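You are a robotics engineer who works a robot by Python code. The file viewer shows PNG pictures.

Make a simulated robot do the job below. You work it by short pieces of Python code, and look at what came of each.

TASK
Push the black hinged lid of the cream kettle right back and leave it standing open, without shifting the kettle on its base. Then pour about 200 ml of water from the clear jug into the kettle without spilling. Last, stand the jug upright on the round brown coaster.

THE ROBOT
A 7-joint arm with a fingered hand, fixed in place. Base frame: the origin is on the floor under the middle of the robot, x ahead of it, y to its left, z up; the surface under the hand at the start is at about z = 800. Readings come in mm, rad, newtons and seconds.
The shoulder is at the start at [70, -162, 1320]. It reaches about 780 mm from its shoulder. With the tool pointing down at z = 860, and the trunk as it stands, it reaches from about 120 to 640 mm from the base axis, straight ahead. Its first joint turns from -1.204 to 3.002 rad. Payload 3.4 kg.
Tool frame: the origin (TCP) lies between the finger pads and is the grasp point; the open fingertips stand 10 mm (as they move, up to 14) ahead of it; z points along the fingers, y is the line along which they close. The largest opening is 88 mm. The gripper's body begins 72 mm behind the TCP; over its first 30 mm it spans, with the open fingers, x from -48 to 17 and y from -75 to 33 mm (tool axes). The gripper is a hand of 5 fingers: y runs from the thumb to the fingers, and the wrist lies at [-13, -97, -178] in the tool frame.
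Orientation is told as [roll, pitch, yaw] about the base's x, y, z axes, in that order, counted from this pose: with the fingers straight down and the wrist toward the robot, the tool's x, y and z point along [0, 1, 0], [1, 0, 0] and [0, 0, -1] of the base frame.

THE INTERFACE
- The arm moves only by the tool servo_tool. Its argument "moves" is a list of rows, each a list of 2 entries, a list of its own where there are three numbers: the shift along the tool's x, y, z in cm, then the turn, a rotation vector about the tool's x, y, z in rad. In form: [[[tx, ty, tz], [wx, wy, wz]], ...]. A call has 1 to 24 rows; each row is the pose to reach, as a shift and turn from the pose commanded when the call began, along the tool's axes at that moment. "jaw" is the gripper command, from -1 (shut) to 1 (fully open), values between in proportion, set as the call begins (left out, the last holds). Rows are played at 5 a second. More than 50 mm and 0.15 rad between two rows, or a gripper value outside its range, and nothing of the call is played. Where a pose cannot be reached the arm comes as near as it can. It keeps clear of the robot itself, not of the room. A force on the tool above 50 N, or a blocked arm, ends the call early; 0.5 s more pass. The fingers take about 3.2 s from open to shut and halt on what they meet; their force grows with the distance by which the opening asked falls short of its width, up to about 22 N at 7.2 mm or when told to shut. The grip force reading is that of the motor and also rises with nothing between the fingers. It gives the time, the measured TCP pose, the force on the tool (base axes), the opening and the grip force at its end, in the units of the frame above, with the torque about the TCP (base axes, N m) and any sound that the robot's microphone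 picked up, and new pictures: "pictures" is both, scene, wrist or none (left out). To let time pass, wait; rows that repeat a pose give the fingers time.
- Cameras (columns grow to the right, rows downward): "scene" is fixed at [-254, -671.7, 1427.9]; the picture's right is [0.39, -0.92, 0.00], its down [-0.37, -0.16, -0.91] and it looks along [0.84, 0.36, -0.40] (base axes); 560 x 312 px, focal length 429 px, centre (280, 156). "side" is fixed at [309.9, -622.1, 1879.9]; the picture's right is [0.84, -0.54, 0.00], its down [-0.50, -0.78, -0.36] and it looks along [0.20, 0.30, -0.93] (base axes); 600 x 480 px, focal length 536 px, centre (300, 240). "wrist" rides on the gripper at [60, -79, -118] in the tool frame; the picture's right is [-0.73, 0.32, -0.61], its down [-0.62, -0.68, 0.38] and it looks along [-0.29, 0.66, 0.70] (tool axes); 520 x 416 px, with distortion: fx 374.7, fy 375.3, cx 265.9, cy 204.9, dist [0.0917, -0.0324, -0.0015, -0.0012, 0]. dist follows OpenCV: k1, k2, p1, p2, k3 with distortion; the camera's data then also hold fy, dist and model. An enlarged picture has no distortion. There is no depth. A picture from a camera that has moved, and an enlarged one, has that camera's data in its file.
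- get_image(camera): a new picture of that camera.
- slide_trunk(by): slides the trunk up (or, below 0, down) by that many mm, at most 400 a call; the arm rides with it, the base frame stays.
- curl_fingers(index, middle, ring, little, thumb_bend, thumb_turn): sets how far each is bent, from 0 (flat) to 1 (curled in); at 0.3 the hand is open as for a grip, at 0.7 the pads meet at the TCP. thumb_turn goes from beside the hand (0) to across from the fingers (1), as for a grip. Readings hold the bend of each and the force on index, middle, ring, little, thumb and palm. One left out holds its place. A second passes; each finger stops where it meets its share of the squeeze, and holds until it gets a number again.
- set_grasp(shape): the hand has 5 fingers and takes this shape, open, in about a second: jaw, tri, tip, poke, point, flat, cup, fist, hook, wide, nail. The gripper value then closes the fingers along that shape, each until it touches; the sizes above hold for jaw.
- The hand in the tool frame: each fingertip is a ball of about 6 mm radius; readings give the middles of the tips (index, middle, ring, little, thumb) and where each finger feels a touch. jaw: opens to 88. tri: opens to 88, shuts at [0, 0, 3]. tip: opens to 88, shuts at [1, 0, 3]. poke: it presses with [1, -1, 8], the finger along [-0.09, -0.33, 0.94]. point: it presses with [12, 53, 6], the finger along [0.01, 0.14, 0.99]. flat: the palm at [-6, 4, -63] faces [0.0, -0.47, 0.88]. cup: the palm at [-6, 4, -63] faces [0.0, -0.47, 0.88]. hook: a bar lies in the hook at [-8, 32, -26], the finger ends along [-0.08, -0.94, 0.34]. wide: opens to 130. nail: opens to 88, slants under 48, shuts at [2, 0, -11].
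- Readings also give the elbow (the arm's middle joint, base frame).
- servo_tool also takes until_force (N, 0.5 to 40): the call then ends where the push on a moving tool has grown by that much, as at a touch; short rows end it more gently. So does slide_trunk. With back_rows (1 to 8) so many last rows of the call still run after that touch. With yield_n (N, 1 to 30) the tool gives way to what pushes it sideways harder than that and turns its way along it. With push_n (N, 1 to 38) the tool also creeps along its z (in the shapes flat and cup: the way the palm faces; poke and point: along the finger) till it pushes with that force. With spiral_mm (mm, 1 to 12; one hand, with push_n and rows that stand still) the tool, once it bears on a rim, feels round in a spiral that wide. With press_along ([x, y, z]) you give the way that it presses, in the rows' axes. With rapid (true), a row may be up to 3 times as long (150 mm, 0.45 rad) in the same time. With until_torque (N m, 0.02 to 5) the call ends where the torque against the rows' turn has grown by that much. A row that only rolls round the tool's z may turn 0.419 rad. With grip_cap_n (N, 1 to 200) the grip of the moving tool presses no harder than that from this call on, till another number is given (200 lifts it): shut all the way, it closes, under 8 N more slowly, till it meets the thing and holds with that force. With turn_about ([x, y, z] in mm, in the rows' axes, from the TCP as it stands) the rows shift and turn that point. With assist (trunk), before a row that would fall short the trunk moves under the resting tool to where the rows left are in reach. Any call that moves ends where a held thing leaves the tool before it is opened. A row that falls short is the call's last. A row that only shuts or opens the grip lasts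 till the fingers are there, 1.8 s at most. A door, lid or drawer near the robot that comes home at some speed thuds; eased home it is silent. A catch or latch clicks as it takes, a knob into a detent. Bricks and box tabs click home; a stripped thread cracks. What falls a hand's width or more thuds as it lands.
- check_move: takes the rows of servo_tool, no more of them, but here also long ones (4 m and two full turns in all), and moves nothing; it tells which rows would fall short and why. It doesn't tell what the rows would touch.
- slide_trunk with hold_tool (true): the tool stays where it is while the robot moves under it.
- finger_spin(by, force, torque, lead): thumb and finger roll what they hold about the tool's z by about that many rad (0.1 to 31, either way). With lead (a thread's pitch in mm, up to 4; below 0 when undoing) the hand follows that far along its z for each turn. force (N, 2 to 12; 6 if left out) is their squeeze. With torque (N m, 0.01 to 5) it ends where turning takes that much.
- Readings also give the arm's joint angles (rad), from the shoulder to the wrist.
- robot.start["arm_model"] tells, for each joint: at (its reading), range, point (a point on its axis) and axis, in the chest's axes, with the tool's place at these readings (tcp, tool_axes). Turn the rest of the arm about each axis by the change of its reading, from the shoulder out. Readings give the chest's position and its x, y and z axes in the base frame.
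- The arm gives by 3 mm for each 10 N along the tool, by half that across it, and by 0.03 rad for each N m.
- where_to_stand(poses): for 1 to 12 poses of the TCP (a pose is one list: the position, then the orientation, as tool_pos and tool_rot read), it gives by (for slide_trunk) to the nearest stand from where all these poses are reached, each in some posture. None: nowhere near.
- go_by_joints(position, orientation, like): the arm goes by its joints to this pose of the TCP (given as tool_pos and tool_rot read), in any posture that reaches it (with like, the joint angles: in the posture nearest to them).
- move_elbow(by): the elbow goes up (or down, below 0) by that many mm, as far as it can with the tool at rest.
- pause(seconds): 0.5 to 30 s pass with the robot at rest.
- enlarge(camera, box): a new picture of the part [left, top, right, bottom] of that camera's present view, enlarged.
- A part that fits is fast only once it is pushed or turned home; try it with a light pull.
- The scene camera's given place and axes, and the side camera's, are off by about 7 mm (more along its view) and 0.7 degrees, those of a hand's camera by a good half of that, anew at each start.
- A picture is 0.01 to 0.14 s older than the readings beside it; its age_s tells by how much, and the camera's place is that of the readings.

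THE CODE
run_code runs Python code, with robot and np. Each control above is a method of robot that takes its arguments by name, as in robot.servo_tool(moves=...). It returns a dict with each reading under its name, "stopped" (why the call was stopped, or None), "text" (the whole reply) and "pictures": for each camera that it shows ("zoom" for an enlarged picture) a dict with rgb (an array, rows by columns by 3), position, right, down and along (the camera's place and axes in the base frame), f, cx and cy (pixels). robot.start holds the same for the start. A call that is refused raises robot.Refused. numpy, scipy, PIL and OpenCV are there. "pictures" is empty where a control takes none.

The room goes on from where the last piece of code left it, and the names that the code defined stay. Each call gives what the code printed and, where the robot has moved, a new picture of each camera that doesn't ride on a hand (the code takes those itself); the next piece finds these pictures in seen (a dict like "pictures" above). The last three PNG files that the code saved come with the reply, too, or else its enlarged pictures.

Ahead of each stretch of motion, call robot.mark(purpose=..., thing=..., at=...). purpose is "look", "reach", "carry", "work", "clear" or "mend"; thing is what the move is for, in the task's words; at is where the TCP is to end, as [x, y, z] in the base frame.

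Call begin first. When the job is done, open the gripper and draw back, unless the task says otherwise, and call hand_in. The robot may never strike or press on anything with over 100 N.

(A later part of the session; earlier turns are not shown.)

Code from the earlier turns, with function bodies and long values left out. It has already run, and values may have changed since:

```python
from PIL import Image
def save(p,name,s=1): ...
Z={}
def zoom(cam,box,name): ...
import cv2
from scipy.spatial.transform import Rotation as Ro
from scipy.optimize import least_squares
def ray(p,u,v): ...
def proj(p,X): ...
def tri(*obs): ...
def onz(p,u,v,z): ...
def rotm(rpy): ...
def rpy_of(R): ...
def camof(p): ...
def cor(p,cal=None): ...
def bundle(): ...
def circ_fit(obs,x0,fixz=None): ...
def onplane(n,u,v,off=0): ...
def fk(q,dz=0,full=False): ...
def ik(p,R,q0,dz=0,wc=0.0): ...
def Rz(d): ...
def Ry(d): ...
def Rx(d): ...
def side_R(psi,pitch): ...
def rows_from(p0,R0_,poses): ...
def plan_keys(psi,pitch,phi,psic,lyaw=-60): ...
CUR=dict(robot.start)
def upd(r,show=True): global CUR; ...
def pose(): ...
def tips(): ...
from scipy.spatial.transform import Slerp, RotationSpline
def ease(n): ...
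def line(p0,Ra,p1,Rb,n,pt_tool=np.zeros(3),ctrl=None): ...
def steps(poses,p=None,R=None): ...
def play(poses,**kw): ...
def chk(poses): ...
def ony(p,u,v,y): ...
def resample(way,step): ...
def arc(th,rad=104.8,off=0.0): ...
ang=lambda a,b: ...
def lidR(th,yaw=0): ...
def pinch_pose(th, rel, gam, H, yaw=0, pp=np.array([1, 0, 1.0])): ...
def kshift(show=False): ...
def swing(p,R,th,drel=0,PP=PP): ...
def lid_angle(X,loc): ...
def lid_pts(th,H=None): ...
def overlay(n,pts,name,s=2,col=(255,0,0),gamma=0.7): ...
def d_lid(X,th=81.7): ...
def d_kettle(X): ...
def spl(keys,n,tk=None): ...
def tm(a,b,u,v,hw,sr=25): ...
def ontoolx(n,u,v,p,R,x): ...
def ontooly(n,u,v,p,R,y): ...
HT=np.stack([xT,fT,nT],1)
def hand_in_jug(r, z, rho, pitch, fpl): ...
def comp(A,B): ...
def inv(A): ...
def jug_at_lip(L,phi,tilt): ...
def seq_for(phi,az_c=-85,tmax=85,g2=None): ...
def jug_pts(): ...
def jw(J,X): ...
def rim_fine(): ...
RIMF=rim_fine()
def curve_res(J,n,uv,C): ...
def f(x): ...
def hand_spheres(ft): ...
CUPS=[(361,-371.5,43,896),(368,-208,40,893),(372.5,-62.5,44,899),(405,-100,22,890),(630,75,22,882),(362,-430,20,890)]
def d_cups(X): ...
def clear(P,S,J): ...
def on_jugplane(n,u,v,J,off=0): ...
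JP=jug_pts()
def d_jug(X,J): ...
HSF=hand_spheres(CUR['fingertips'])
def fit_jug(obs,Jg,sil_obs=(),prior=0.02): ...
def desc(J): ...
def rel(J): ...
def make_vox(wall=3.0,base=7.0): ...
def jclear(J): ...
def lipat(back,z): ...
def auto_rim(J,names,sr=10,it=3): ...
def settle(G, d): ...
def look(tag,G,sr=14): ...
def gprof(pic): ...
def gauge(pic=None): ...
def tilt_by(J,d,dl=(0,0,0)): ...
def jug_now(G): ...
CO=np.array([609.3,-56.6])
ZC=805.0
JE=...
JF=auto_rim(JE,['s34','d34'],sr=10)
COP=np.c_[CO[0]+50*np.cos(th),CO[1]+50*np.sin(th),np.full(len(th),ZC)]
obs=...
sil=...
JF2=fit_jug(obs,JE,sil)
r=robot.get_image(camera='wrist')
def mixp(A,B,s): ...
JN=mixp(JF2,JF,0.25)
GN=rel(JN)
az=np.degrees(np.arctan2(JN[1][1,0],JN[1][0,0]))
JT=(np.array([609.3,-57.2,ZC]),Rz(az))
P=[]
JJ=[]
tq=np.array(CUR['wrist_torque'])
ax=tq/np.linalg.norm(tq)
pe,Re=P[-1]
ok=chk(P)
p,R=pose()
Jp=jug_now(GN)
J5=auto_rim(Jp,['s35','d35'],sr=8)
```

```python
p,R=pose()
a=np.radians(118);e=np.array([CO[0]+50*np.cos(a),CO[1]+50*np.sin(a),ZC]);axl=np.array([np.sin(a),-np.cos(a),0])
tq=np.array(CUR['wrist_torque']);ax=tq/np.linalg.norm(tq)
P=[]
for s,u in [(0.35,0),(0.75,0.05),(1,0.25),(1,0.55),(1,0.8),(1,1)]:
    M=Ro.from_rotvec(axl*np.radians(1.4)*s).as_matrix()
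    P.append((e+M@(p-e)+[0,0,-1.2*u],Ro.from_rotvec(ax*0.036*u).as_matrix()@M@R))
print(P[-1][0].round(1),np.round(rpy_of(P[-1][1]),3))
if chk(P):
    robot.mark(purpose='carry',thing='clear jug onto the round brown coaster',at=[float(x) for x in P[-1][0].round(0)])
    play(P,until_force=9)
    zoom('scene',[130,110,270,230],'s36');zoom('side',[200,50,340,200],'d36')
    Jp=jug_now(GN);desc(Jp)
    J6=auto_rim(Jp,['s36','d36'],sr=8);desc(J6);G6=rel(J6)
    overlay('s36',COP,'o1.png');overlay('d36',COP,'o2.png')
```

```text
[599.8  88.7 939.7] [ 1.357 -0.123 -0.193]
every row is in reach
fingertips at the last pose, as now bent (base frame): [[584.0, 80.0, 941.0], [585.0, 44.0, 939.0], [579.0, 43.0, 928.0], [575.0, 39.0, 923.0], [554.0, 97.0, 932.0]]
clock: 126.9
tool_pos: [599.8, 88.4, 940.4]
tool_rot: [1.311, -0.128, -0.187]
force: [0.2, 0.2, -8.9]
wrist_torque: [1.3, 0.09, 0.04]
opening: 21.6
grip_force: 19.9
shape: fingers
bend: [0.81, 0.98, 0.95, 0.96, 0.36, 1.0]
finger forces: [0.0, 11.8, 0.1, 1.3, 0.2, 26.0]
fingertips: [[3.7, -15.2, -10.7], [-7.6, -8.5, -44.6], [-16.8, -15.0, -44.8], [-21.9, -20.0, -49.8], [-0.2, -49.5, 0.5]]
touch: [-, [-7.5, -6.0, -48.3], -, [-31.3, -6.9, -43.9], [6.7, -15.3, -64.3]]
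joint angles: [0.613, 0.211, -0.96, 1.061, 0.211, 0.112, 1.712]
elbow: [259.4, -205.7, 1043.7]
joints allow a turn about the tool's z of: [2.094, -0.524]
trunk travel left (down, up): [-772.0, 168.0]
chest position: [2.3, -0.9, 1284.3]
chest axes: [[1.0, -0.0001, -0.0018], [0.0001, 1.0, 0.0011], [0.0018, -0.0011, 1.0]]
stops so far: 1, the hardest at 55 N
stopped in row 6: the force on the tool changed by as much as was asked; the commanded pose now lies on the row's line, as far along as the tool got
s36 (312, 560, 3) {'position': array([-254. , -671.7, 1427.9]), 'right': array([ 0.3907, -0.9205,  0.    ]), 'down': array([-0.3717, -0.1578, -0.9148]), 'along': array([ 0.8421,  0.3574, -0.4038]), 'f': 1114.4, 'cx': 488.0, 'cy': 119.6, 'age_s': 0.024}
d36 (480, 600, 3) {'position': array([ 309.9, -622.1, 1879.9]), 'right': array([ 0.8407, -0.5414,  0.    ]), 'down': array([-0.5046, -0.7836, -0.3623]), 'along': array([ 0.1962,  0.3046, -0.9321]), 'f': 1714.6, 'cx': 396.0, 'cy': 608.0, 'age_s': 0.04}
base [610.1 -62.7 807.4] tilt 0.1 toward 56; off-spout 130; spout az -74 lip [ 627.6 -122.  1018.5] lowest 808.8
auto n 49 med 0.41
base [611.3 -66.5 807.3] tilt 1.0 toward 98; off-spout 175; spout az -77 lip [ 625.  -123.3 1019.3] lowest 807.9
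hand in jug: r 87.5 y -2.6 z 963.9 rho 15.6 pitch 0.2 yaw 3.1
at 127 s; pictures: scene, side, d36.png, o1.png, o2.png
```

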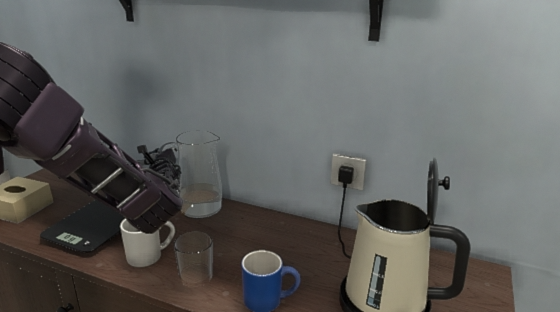

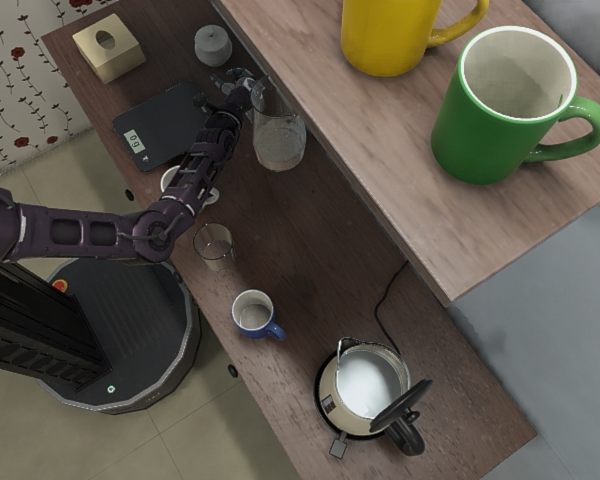

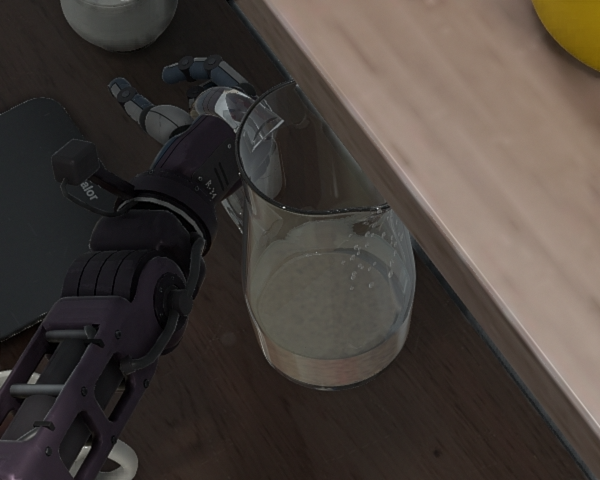

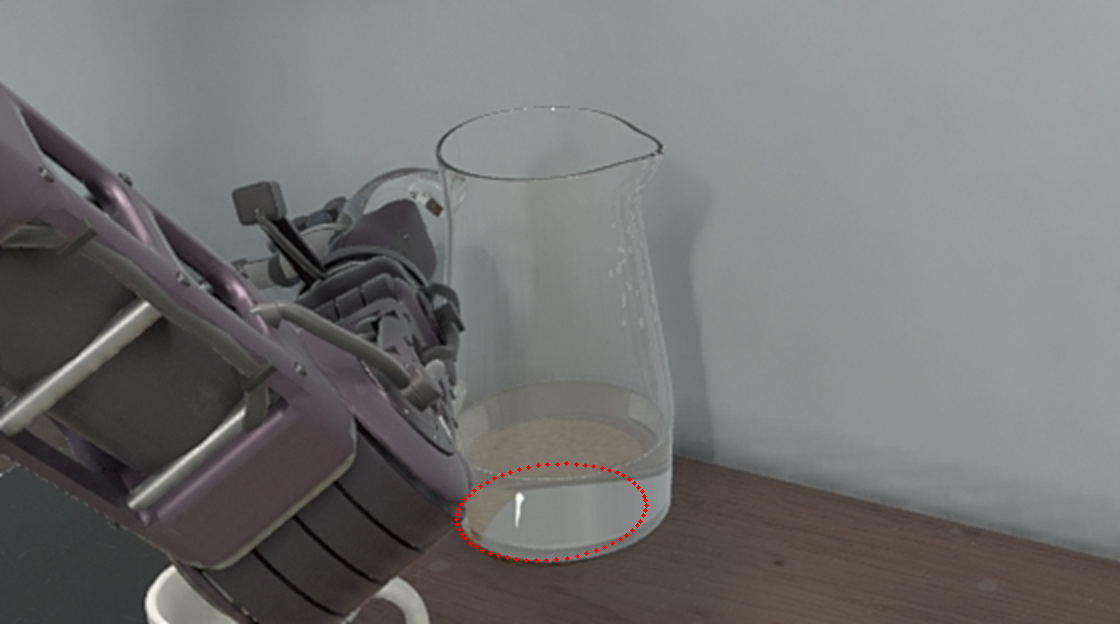

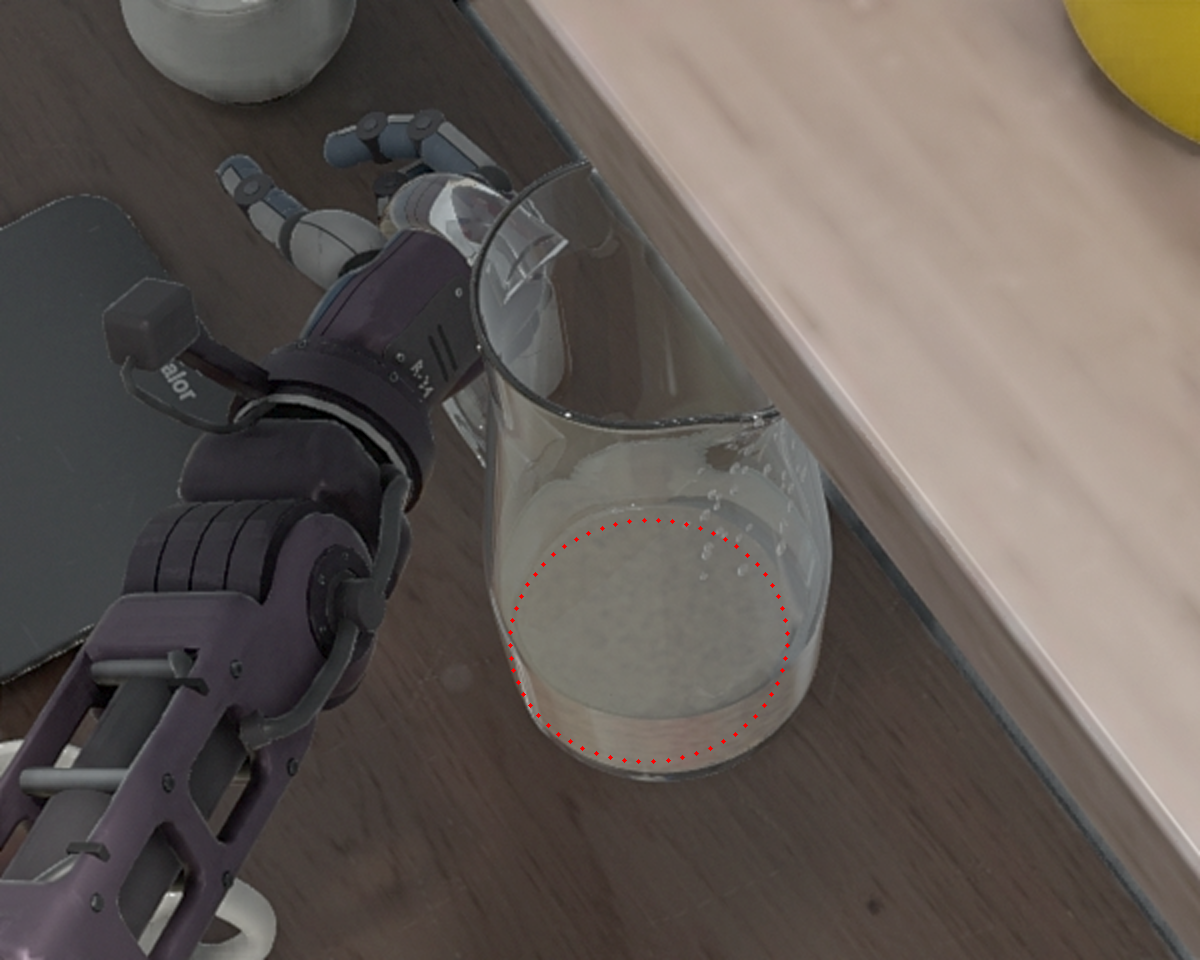

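```python
JS_=(np.array([610.3,-63.5,807.4]),Rz(-74.5))
G=rel(JS_)
print(HSF[-9:].round(0))
p,R=pose()
U=comp(JS_,hand_in_jug(73,956.5,1,9,-20))
PU=line(p,R,U[0],U[1],7,pt_tool=HT@[-15,-25,-67.3])
print(clear([(p,R)]+PU,HSF,JS_).round(1))
K=[comp(JS_,hand_in_jug(r,956.5,1,9,f)) for f,r in [(-20,73),(0,68.5),(20,64.5),(40,62.5),(60,62),(80,62),(100,62),(130,64)]]
print(clear(K,HSF,JS_).round(1))
for a,B in [(p,R)]+PU+K:
    X=HSF[:36,:3]@B.T+a;print(a.round(0),'max x of flat fingers',(X[:,0]+HSF[:36,3]).max().round(0))
print(CUPS)
chk(PU+K[1:])
```

```text
hand in jug: r 87.1 y 1.5 z 962.3 rho 16.6 pitch 0.4 yaw 0.7
[[   0.  -35.  -75.   13.]
 [   0.  -35.  -60.   13.]
 [  -1.  -35.  -44.   10.]
 [  -0.  -43.  -22.    8.]
 [   0.  -50.    1.    7.]
 [ -13.  -97. -178.   48.]
 [ -13.  -79. -154.   40.]
 [ -13.  -61. -130.   38.]
 [  68.  -88. -128.   24.]]
[[ 8.7 -7.6 32.9]
 [ 8.6 -6.9 32.3]
 [ 7.9 -5.1 30.3]
 [ 7.1 -2.3 27.7]
 [ 6.6  0.8 25.2]
 [ 6.4  3.6 23.2]
 [ 6.3  5.6 22. ]
 [ 6.4  6.4 21.6]]
[[ 6.4  6.4 21.6]
 [ 6.   6.6 26.3]
 [ 8.5  5.7 25.8]
 [ 9.6  7.3 27.6]
 [11.6 10.8 30.6]
 [14.1 12.4 34. ]
 [20.  25.  34.3]
 [37.9 49.7 34.3]]
[600.  88. 940.] max x of flat fingers 691.0
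[599.  88. 941.] max x of flat fingers 690.0
[598.  86. 942.] max x of flat fingers 689.0
[596.  84. 944.] max x of flat fingers 686.0
[594.  81. 946.] max x of flat fingers 684.0
[592.  79. 948.] max x of flat fingers 681.0
[591.  77. 949.] max x of flat fingers 679.0
[590.  76. 949.] max x of flat fingers 679.0
[590.  76. 949.] max x of flat fingers 679.0
[572.  67. 953.] max x of flat fingers 661.0
[554.  58. 956.] max x of flat fingers 643.0
[536.  50. 959.] max x of flat fingers 624.0
[517.  45. 962.] max x of flat fingers 605.0
[498.  39. 965.] max x of flat fingers 586.0
[479.  34. 968.] max x of flat fingers 567.0
[450.  28. 973.] max x of flat fingers 538.0
[(361, -371.5, 43, 896), (368, -208, 40, 893), (372.5, -62.5, 44, 899), (405, -100, 22, 890), (630, 75, 22, 882), (362, -430, 20, 890)]
every row is in reach
fingertips at the last pose, as now bent (base frame): [[435.0, 19.0, 976.0], [433.0, -16.0, 967.0], [425.0, -15.0, 958.0], [419.0, -18.0, 953.0], [404.0, 38.0, 976.0]]
at 127 s; pictures: scene, side
```

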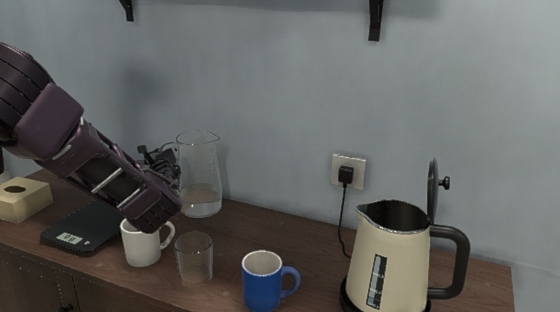

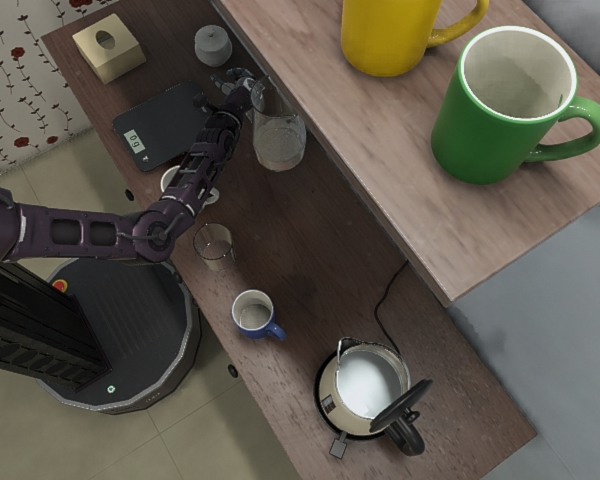

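```python
robot.mark(purpose='clear',thing='clear jug',at=[450.,28.,1020.])
upd(robot.curl_fingers(index=0.0,middle=0.0,ring=0.0,little=0.03))
p,R=pose();F=np.linalg.norm(CUR['force'])
PU=line(p,R,U[0],U[1],8,pt_tool=HT@[-15,-25,-67.3])
if F<14:
    play(PU,until_force=float(min(F+4,14)))
zoom('scene',[130,110,270,230],'s37');zoom('side',[200,50,340,200],'d37')
J7=auto_rim(JS_,['s37','d37'],sr=8);desc(J7);rel(J7);rel(JS_)
r=robot.get_image(camera='wrist');Z['w37']=r['pictures']['wrist']
overlay('s37',COP,'o1.png');overlay('d37',COP,'o2.png');overlay('w37',jw(JS_,JP[2]),'o3.png')
```

```text
clock: 128.2
tool_pos: [600.3, 89.8, 941.7]
tool_rot: [1.286, -0.143, -0.183]
force: [-0.1, -0.1, -4.8]
mean force: [0.24, -0.59, -5.38]
wrist_torque: [0.28, -0.08, 0.05]
opening: 65.0
grip_force: 1.7
shape: fingers
bend: [0.45, 0.78, 0.77, 0.78, 0.36, 0.98]
finger forces: [0.0, 0.0, 0.1, 0.1, 0.5, 3.7]
fingertips: [[5.6, 30.5, 5.7], [-8.5, 4.7, -17.2], [-21.7, 1.0, -16.3], [-31.2, -4.3, -20.0], [-0.2, -49.5, 0.5]]
touch: [-, -, -, -, [7.0, -16.4, -61.8]]
joint angles: [0.618, 0.216, -0.965, 1.072, 0.204, 0.091, 1.703]
elbow: [260.7, -204.0, 1043.9]
trunk travel left (down, up): [-772.0, 168.0]
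chest position: [1.9, -0.9, 1284.5]
chest axes: [[1.0, 0.0001, -0.0015], [-0.0001, 1.0, 0.0011], [0.0015, -0.0011, 1.0]]
stops so far: 1, the hardest at 55 N
clock: 129.4
tool_pos: [593.1, 81.6, 945.3]
tool_rot: [1.432, 0.011, -0.207]
force: [0.9, -0.3, 0.2]
wrist_torque: [0.02, 0.0, -0.01]
opening: 107.1
grip_force: 0.1
shape: fingers
bend: [0.09, 0.36, 0.37, 0.45, 0.36, 0.98]
finger forces: [0.0, 0.1, 0.1, 0.0, 0.1, 0.1]
fingertips: [[9.0, 72.1, -11.3], [-9.8, 45.0, -2.7], [-24.3, 44.3, -3.9], [-38.8, 36.8, -13.1], [-0.2, -49.5, 0.5]]
joint angles: [0.604, 0.237, -0.983, 1.084, 0.311, 0.131, 1.815]
elbow: [259.0, -211.5, 1040.4]
joints allow a turn about the tool's z of: [1.92, -0.524]
trunk travel left (down, up): [-772.0, 168.0]
chest position: [1.3, -2.0, 1284.3]
chest axes: [[1.0, 0.0, -0.0008], [0.0, 1.0, 0.0011], [0.0008, -0.0011, 1.0]]
stops so far: 1, the hardest at 55 N
stopped in row 5: the held thing left the tool; the commanded pose is now the measured one
s37 (312, 560, 3) {'position': array([-254. , -671.7, 1427.9]), 'right': array([ 0.3907, -0.9205,  0.    ]), 'down': array([-0.3717, -0.1578, -0.9148]), 'along': array([ 0.8421,  0.3574, -0.4038]), 'f': 1114.4, 'cx': 488.0, 'cy': 119.6, 'age_s': 0.029}
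d37 (480, 600, 3) {'position': array([ 309.9, -622.1, 1879.9]), 'right': array([ 0.8407, -0.5414,  0.    ]), 'down': array([-0.5046, -0.7836, -0.3623]), 'along': array([ 0.1962,  0.3046, -0.9321]), 'f': 1714.6, 'cx': 396.0, 'cy': 608.0, 'age_s': 0.045}
auto n 56 med 0.45
base [610.1 -60.4 806.5] tilt 0.5 toward 117; off-spout -165; spout az -78 lip [ 622.3 -119.4 1018. ] lowest 807.5
hand in jug: r 73.7 y -10.7 z 959.8 rho 6.5 pitch 4.4 yaw 3.9
hand in jug: r 78.6 y -5.9 z 958.2 rho 6.8 pitch 4.3 yaw 0.4
at 129 s; pictures: scene, side, o1.png, o2.png, o3.png
```

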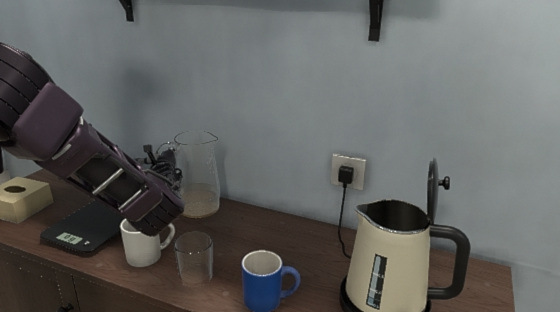

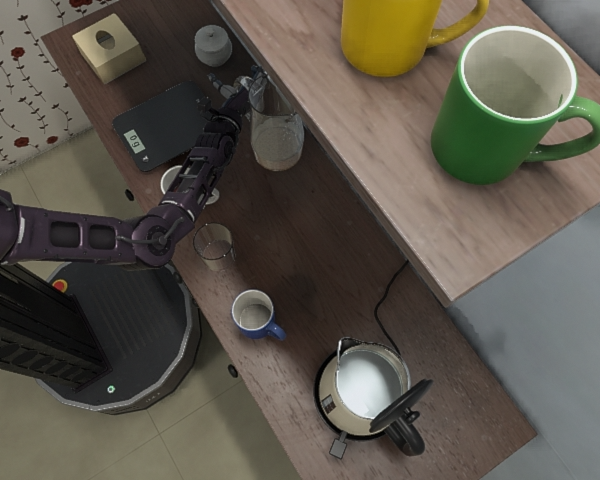

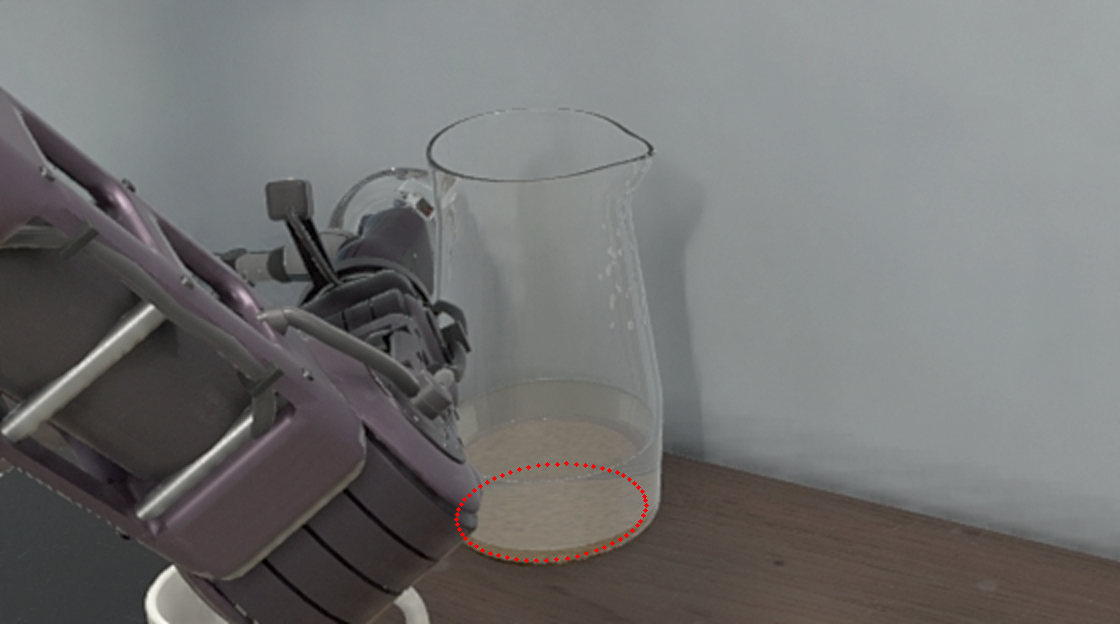

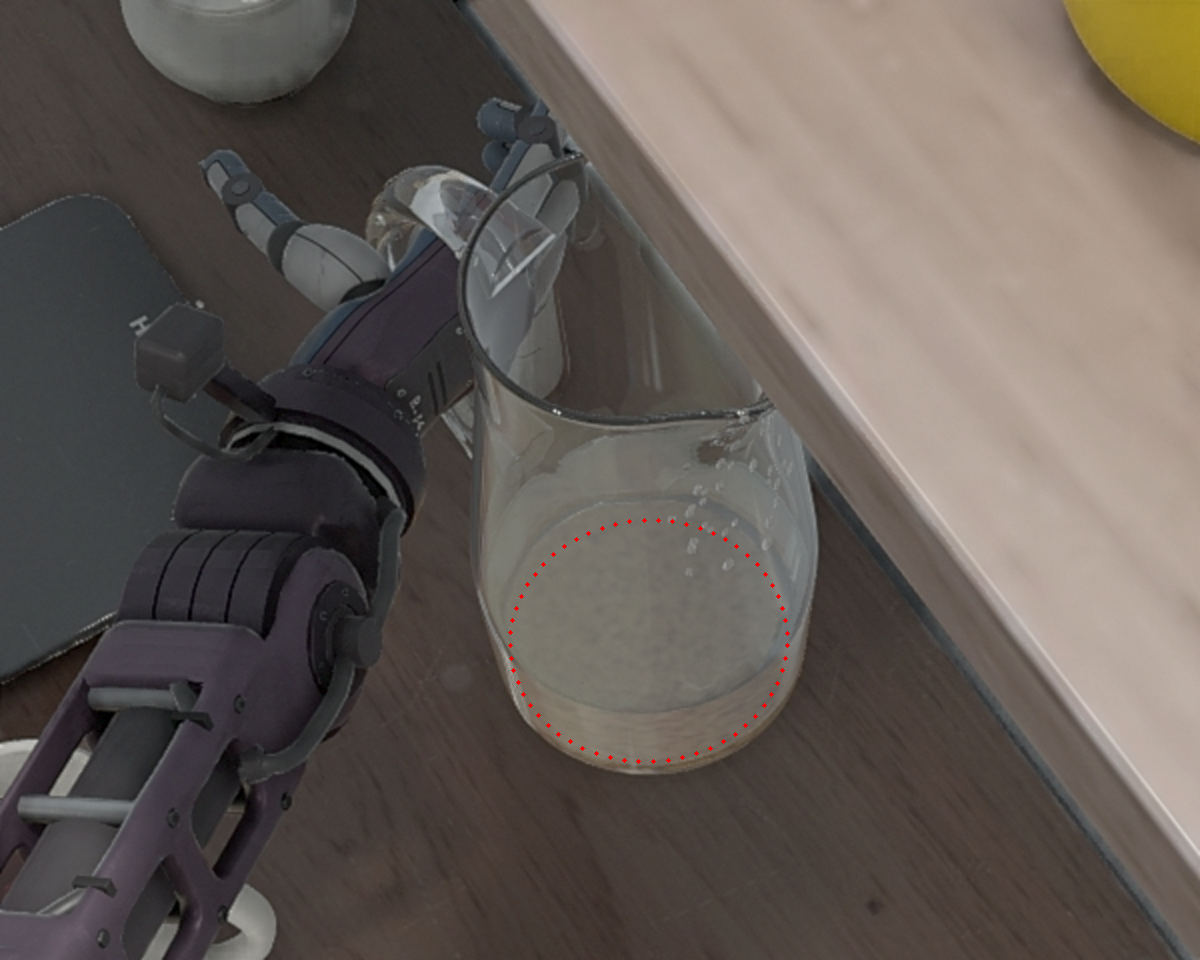

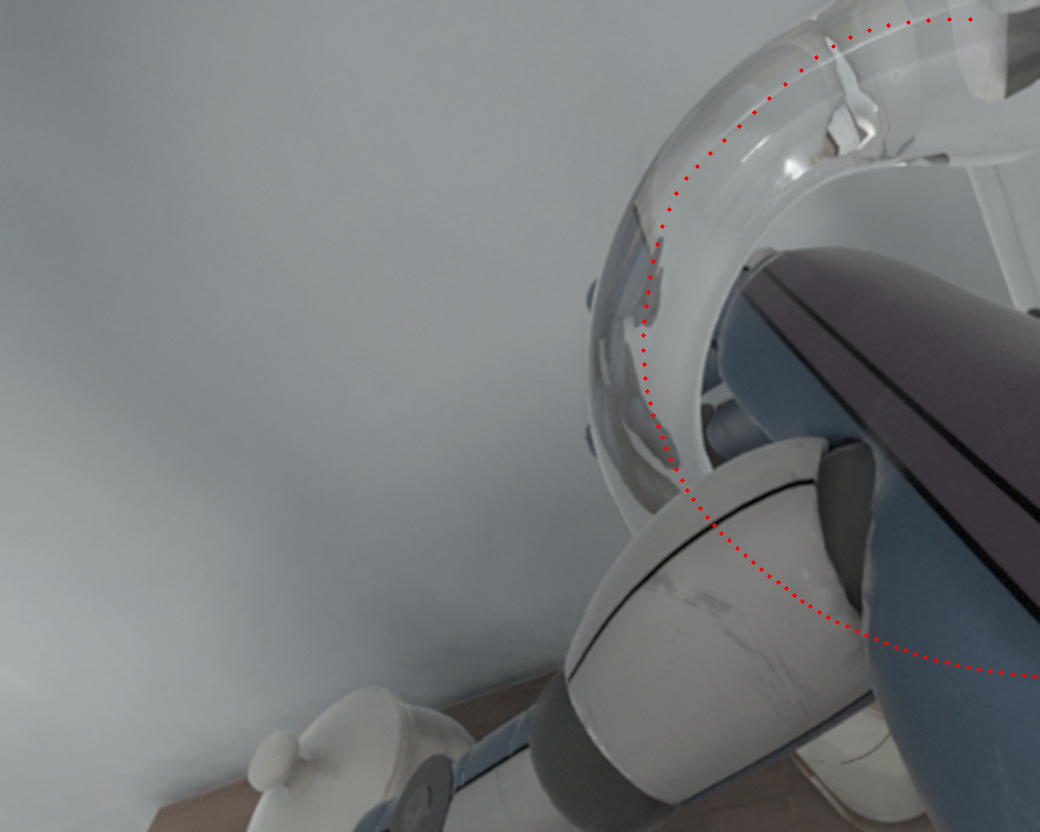

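```python
r=robot.get_image(camera='wrist');print(r['text'][:600])
# upright fit: x,y,z,az from rim points
obs=[('s37',[(428,151),(436,133),(462,119),(500,110),(560,110),(600,118),(625,131),(650,149),(635,161),(600,170),(560,177),(515,181),(470,177),(440,167)]),
     ('d37',[(578,155),(540,166),(505,190),(478,225),(463,265),(461,305),(470,340),(490,372),(520,397),(560,413),(610,421),(660,420),(710,415),(760,407)])]
def res(x):
    J=(x[:3],Rz(x[3]));return np.array(sum([curve_res(J,n,[(u/2,v/2) for u,v in uv],RIMF) for n,uv in obs],[]))
s=least_squares(res,np.array([610,-60,807,-75.]),loss='soft_l1');print(s.x.round(1),s.fun.round(1))
J8=(np.array([609.7,-60.0,806.8]),Rz(-75.5));rel(J8)
overlay('d37',jw(J8,np.vstack(JP)),'o2.png');overlay('w37',jw(J8,JP[2]),'o3.png');overlay('s37',jw(J8,np.vstack(JP)),'o1.png')
p,R=pose()
X=HSF[:,:3]@R.T+p;db,dh=d_jug(X,J8);i=np.argmin(db-HSF[:,3]);print('body',i,HSF[i],(db-HSF[:,3])[i]);i=np.argmin(dh-HSF[:,3]);print('handle',i,HSF[i],(dh-HSF[:,3])[i])
```

```text
taken
[608.  -59.1 806.7 -74.8] [ 0.7 -0.6 -1.  -1.   0.3  0.7  1.  -0.  -0.6 -0.8  0.1  0.2  0.3  0.3 -0.1 -0.8 -0.4  0.5  0.9  0.6 -0.  -0.7 -0.9 -0.3 -0.1 -0.   0.7  0. ]
hand in jug: r 74.9 y -7.6 z 958.8 rho 6.9 pitch 4.3 yaw 1.4
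body 27 [-42.   17.  -69.    8.5] 3.300070191981071
handle 42 [ 10.      9.348 -70.886  10.5  ] 4.202122661383244
at 129 s; pictures: o2.png, o3.png, o1.png
```

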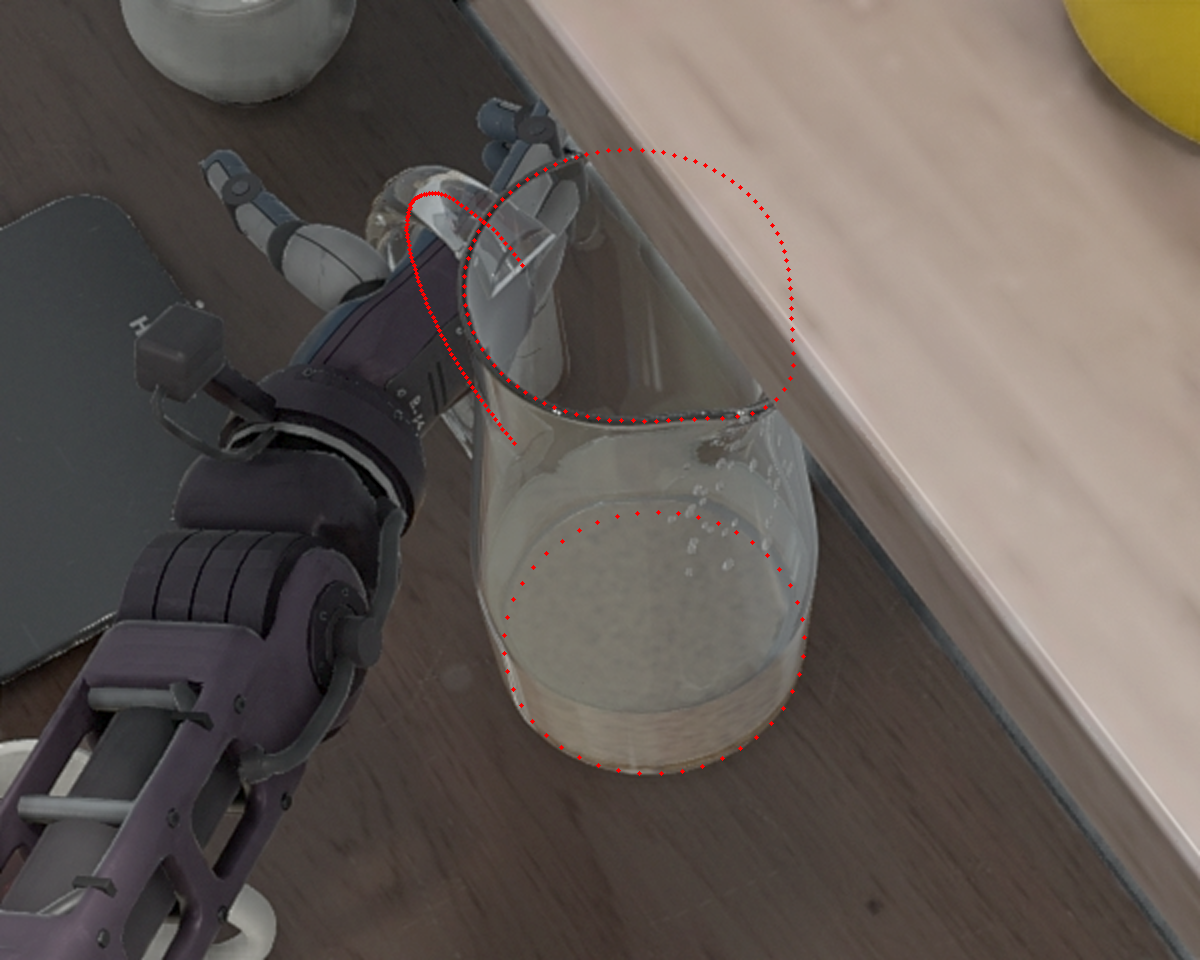

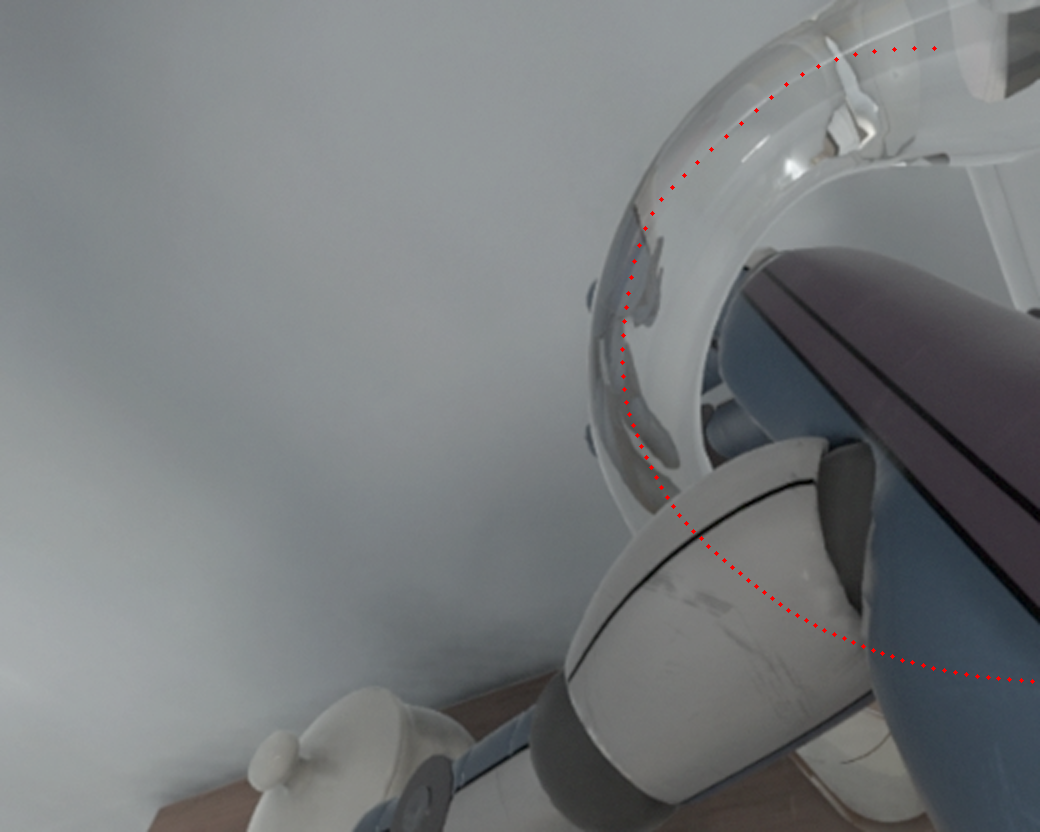

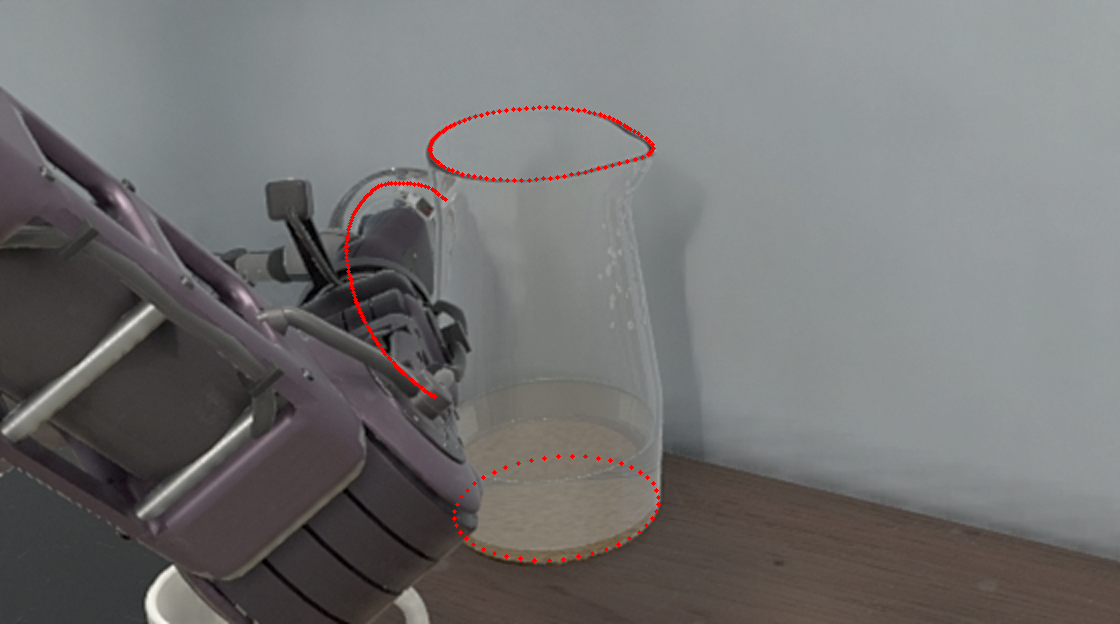

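```python
J9=(np.array([608.6,-59.4,806.7]),Rz(-75))
upd(robot.curl_fingers(index=0.0,middle=0.0,ring=0.0,little=0.03))
p,R=pose()
K=[(p,R)]+[comp(J9,hand_in_jug(r,z,rho,pi,f)) for f,r,z,rho,pi in [(-12,72,957,2.5,7.5),(0,69,956.5,1,9),(20,65,956.5,1,9),(40,63,956.5,1,9),(60,62,956.5,1,9),(80,62,956.5,1,9),(105,62,956.5,1,9)]]
PW=spl(K,20)
S=hand_spheres(CUR['fingertips'])
c=clear(PW,HSF,J9);c2=clear(PW,S,J9);print(np.c_[c,c2].round(1))
print(HSF[[8,17,26,35]].round(0))
if c.min()>2.5 and c2.min()>1.5 and chk(PW):
    play(PW,until_force=2.8)
    zoom('scene',[130,110,270,230],'s38');zoom('side',[200,50,340,200],'d38')
```

```text
clock: 131.4
tool_pos: [594.7, 82.1, 943.3]
tool_rot: [1.43, 0.01, -0.206]
force: [1.4, -0.3, 0.0]
mean force: [0.02, 0.01, 0.15]
wrist_torque: [0.02, 0.01, -0.01]
opening: 119.4
grip_force: 0.0
shape: fingers
bend: [0.0, 0.06, 0.02, 0.0, 0.32, 1.0]
finger forces: [0.0, 0.0, 0.1, 0.0, 0.0, 0.1]
fingertips: [[9.5, 82.2, -22.7], [-8.9, 81.6, -11.1], [-27.2, 80.2, -19.2], [-43.8, 64.7, -30.4], [-0.2, -49.5, 0.5]]
joint angles: [0.611, 0.236, -0.991, 1.066, 0.312, 0.141, 1.82]
elbow: [257.8, -209.1, 1044.9]
trunk travel left (down, up): [-772.0, 168.0]
chest position: [1.4, -2.1, 1284.3]
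chest axes: [[1.0, 0.0, -0.0009], [0.0, 1.0, 0.0011], [0.0009, -0.0011, 1.0]]
stops so far: 1, the hardest at 55 N
[[ 2.4  5.9 23.3  2.4  5.9 26.1]
 [ 2.6  5.9 22.9  2.6  5.9 25.7]
 [ 3.   5.9 22.5  3.   5.9 25.2]
 [ 3.6  5.9 22.1  3.6  5.9 24.7]
 [ 4.5  6.6 22.2  4.5  6.6 24.2]
 [ 5.3  7.3 23.1  5.3  7.3 24.1]
 [ 6.   6.8 24.3  6.   8.2 24.3]
 [ 7.5  5.9 24.2  7.5  8.2 24.2]
 [ 9.1  5.4 24.1  7.5  8.2 24.1]
 [ 9.3  5.2 25.1  8.4  8.2 25.1]
 [10.1  6.9 26.7  9.7  9.8 26.7]
 [10.9 11.7 28.5 11.4 10.7 28.5]
 [11.9 10.7 30.1 13.6 10.  30.1]
 [13.  10.3 31.7 15.  10.3 31.7]
 [14.3 12.9 33.1 17.  12.9 33.1]
 [16.2 17.2 33.6 19.6 17.2 33.6]
 [18.3 21.8 33.6 22.2 21.7 33.6]
 [20.3 25.6 33.7 24.5 25.5 33.7]
 [21.7 28.1 33.7 26.1 28.  33.7]
 [22.2 29.  33.6 26.7 28.9 33.6]]
[[  9.  80. -19.   6.]
 [-10.  90. -17.   6.]
 [-27.  82. -20.   6.]
 [-44.  62. -28.   6.]]
at 131 s; pictures: scene, side
```

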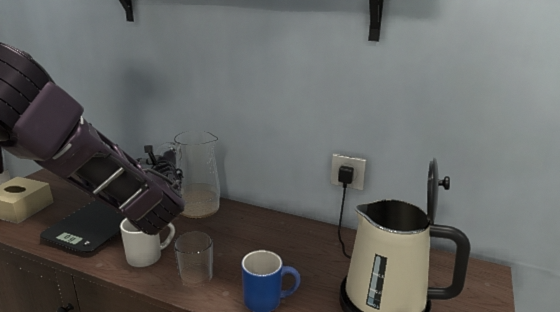

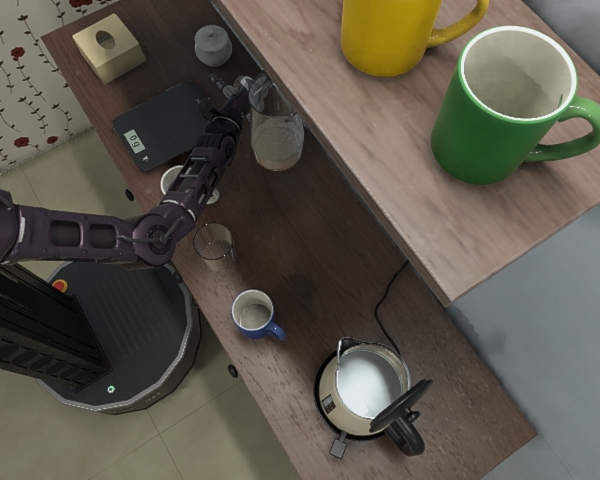

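```python
p,R=pose()
KE=comp(J9,hand_in_jug(66,962,1,9,130));KF=comp(J9,hand_in_jug(72,990,1,9,160))
PW=spl(K+[KE,KF],24)
c=clear(PW,HSF,J9);print(c.min(0).round(1),c[-1].round(0))
robot.mark(purpose='clear',thing='clear jug',at=[float(x) for x in PW[-1][0].round(0)])
if c.min()>2.0 and chk(PW):
    play(PW,until_force=3.0)
    zoom('scene',[130,110,270,230],'s38');zoom('side',[200,50,340,200],'d38')
```

```text
[ 2.4  4.8 22.1] [67. 72. 65.]
every row is in reach
fingertips at the last pose, as now bent (base frame): [[495.0, -7.0, 1011.0], [494.0, 4.0, 991.0], [487.0, -5.0, 975.0], [467.0, -13.0, 961.0], [371.0, 46.0, 1016.0]]
clock: 141.4
tool_pos: [418.0, 34.4, 1010.8]
tool_rot: [1.482, 0.126, -0.228]
force: [-0.3, 0.2, -0.6]
wrist_torque: [0.0, -0.02, 0.01]
opening: 119.4
grip_force: 0.1
shape: fingers
bend: [0.0, 0.0, 0.0, 0.0, 0.32, 1.0]
finger forces: [0.1, 0.0, 0.0, 0.0, 0.1, 0.0]
fingertips: [[9.5, 82.2, -22.7], [-9.1, 88.5, -16.0], [-26.8, 81.4, -19.6], [-43.8, 64.7, -30.4], [-0.2, -49.5, 0.5]]
joint angles: [-0.023, 0.475, -0.616, 2.086, 0.234, -0.346, 1.758]
elbow: [87.2, -288.2, 1004.0]
joints allow a turn about the tool's z of: [3.142, -6.283]
trunk travel left (down, up): [-772.0, 168.0]
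chest position: [-1.0, -0.7, 1285.9]
chest axes: [[1.0, 0.0, 0.0001], [0.0, 1.0, 0.0014], [-0.0001, -0.0014, 1.0]]
stops so far: 1, the hardest at 55 N
s38 (312, 560, 3) {'position': array([-254. , -671.7, 1427.9]), 'right': array([ 0.3907, -0.9205,  0.    ]), 'down': array([-0.3717, -0.1578, -0.9148]), 'along': array([ 0.8421,  0.3574, -0.4038]), 'f': 1114.4, 'cx': 488.0, 'cy': 119.6, 'age_s': 0.022}
d38 (480, 600, 3) {'position': array([ 309.9, -622.1, 1879.9]), 'right': array([ 0.8407, -0.5414,  0.    ]), 'down': array([-0.5046, -0.7836, -0.3623]), 'along': array([ 0.1962,  0.3046, -0.9321]), 'f': 1714.6, 'cx': 396.0, 'cy': 608.0, 'age_s': 0.038}
at 141 s; pictures: scene, side, s38.png, d38.png
```

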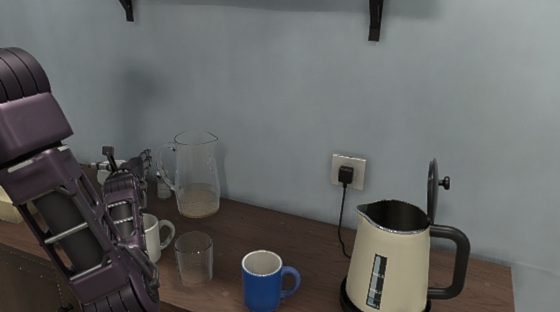

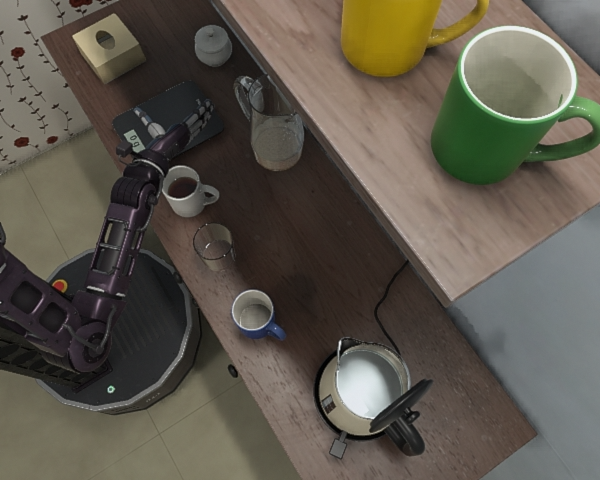

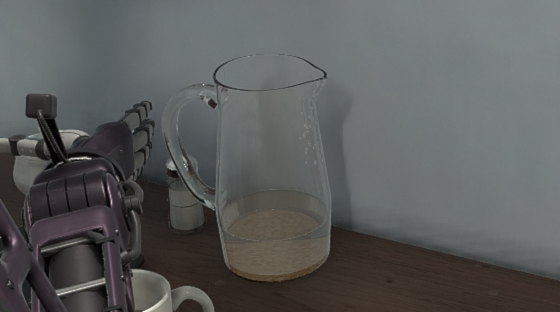

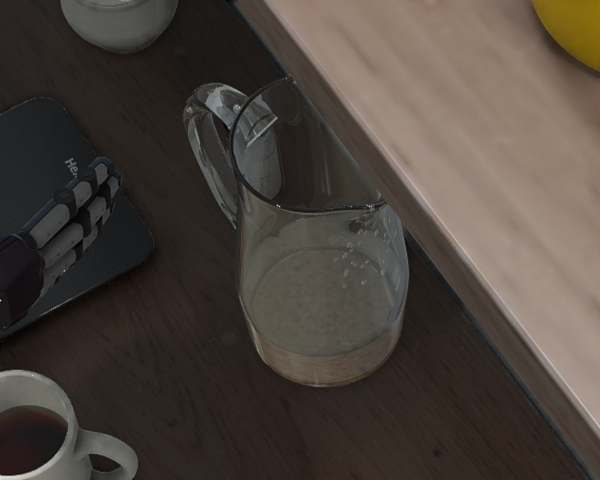

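```python
import io,contextlib
with contextlib.redirect_stdout(io.StringIO()):
    zoom('side',[325,340,455,444],'d39');zoom('scene',[290,145,520,312],'s39');zoom('side',[200,150,480,374],'d40')
try: print('gauge',gauge())
except Exception as e: print(e)
J10=auto_rim(J9,['s38','d38'],sr=6);desc(J10)
a=robot.start['pictures'];print(a.keys())
g=lambda x:((x/255.)**0.7*255).astype(np.uint8)
now={c:robot.get_image(camera=c)['pictures'][c]['rgb'] for c in ('scene','side')}
rows=[]
for c in ('scene','side'):
    if c in a:
        im=np.hstack([g(a[c]['rgb']),g(now[c])]);rows.append(cv2.resize(im,(1200,int(im.shape[0]*1200/im.shape[1]))))
Image.fromarray(np.vstack(rows)).save('o1.png')
Image.fromarray(np.hstack([g(Z['d39']['rgb']),cv2.resize(g(Z['s39']['rgb']),(int(Z['s39']['rgb'].shape[1]*480/Z['s39']['rgb'].shape[0]),480))])).save('o2.png')
Image.fromarray(cv2.resize(g(Z['d40']['rgb']),None,fx=2,fy=2,interpolation=cv2.INTER_CUBIC)).save('o3.png')
```

```text
gauge 730.6784244122318
auto n 54 med 0.42
base [609.  -61.3 806.7] tilt 0.6 toward 100; off-spout 177; spout az -77 lip [ 622.4 -119.6 1018.4] lowest 807.7
dict_keys(['scene', 'wrist', 'side'])
at 141 s; pictures: o1.png, o2.png, o3.png
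```

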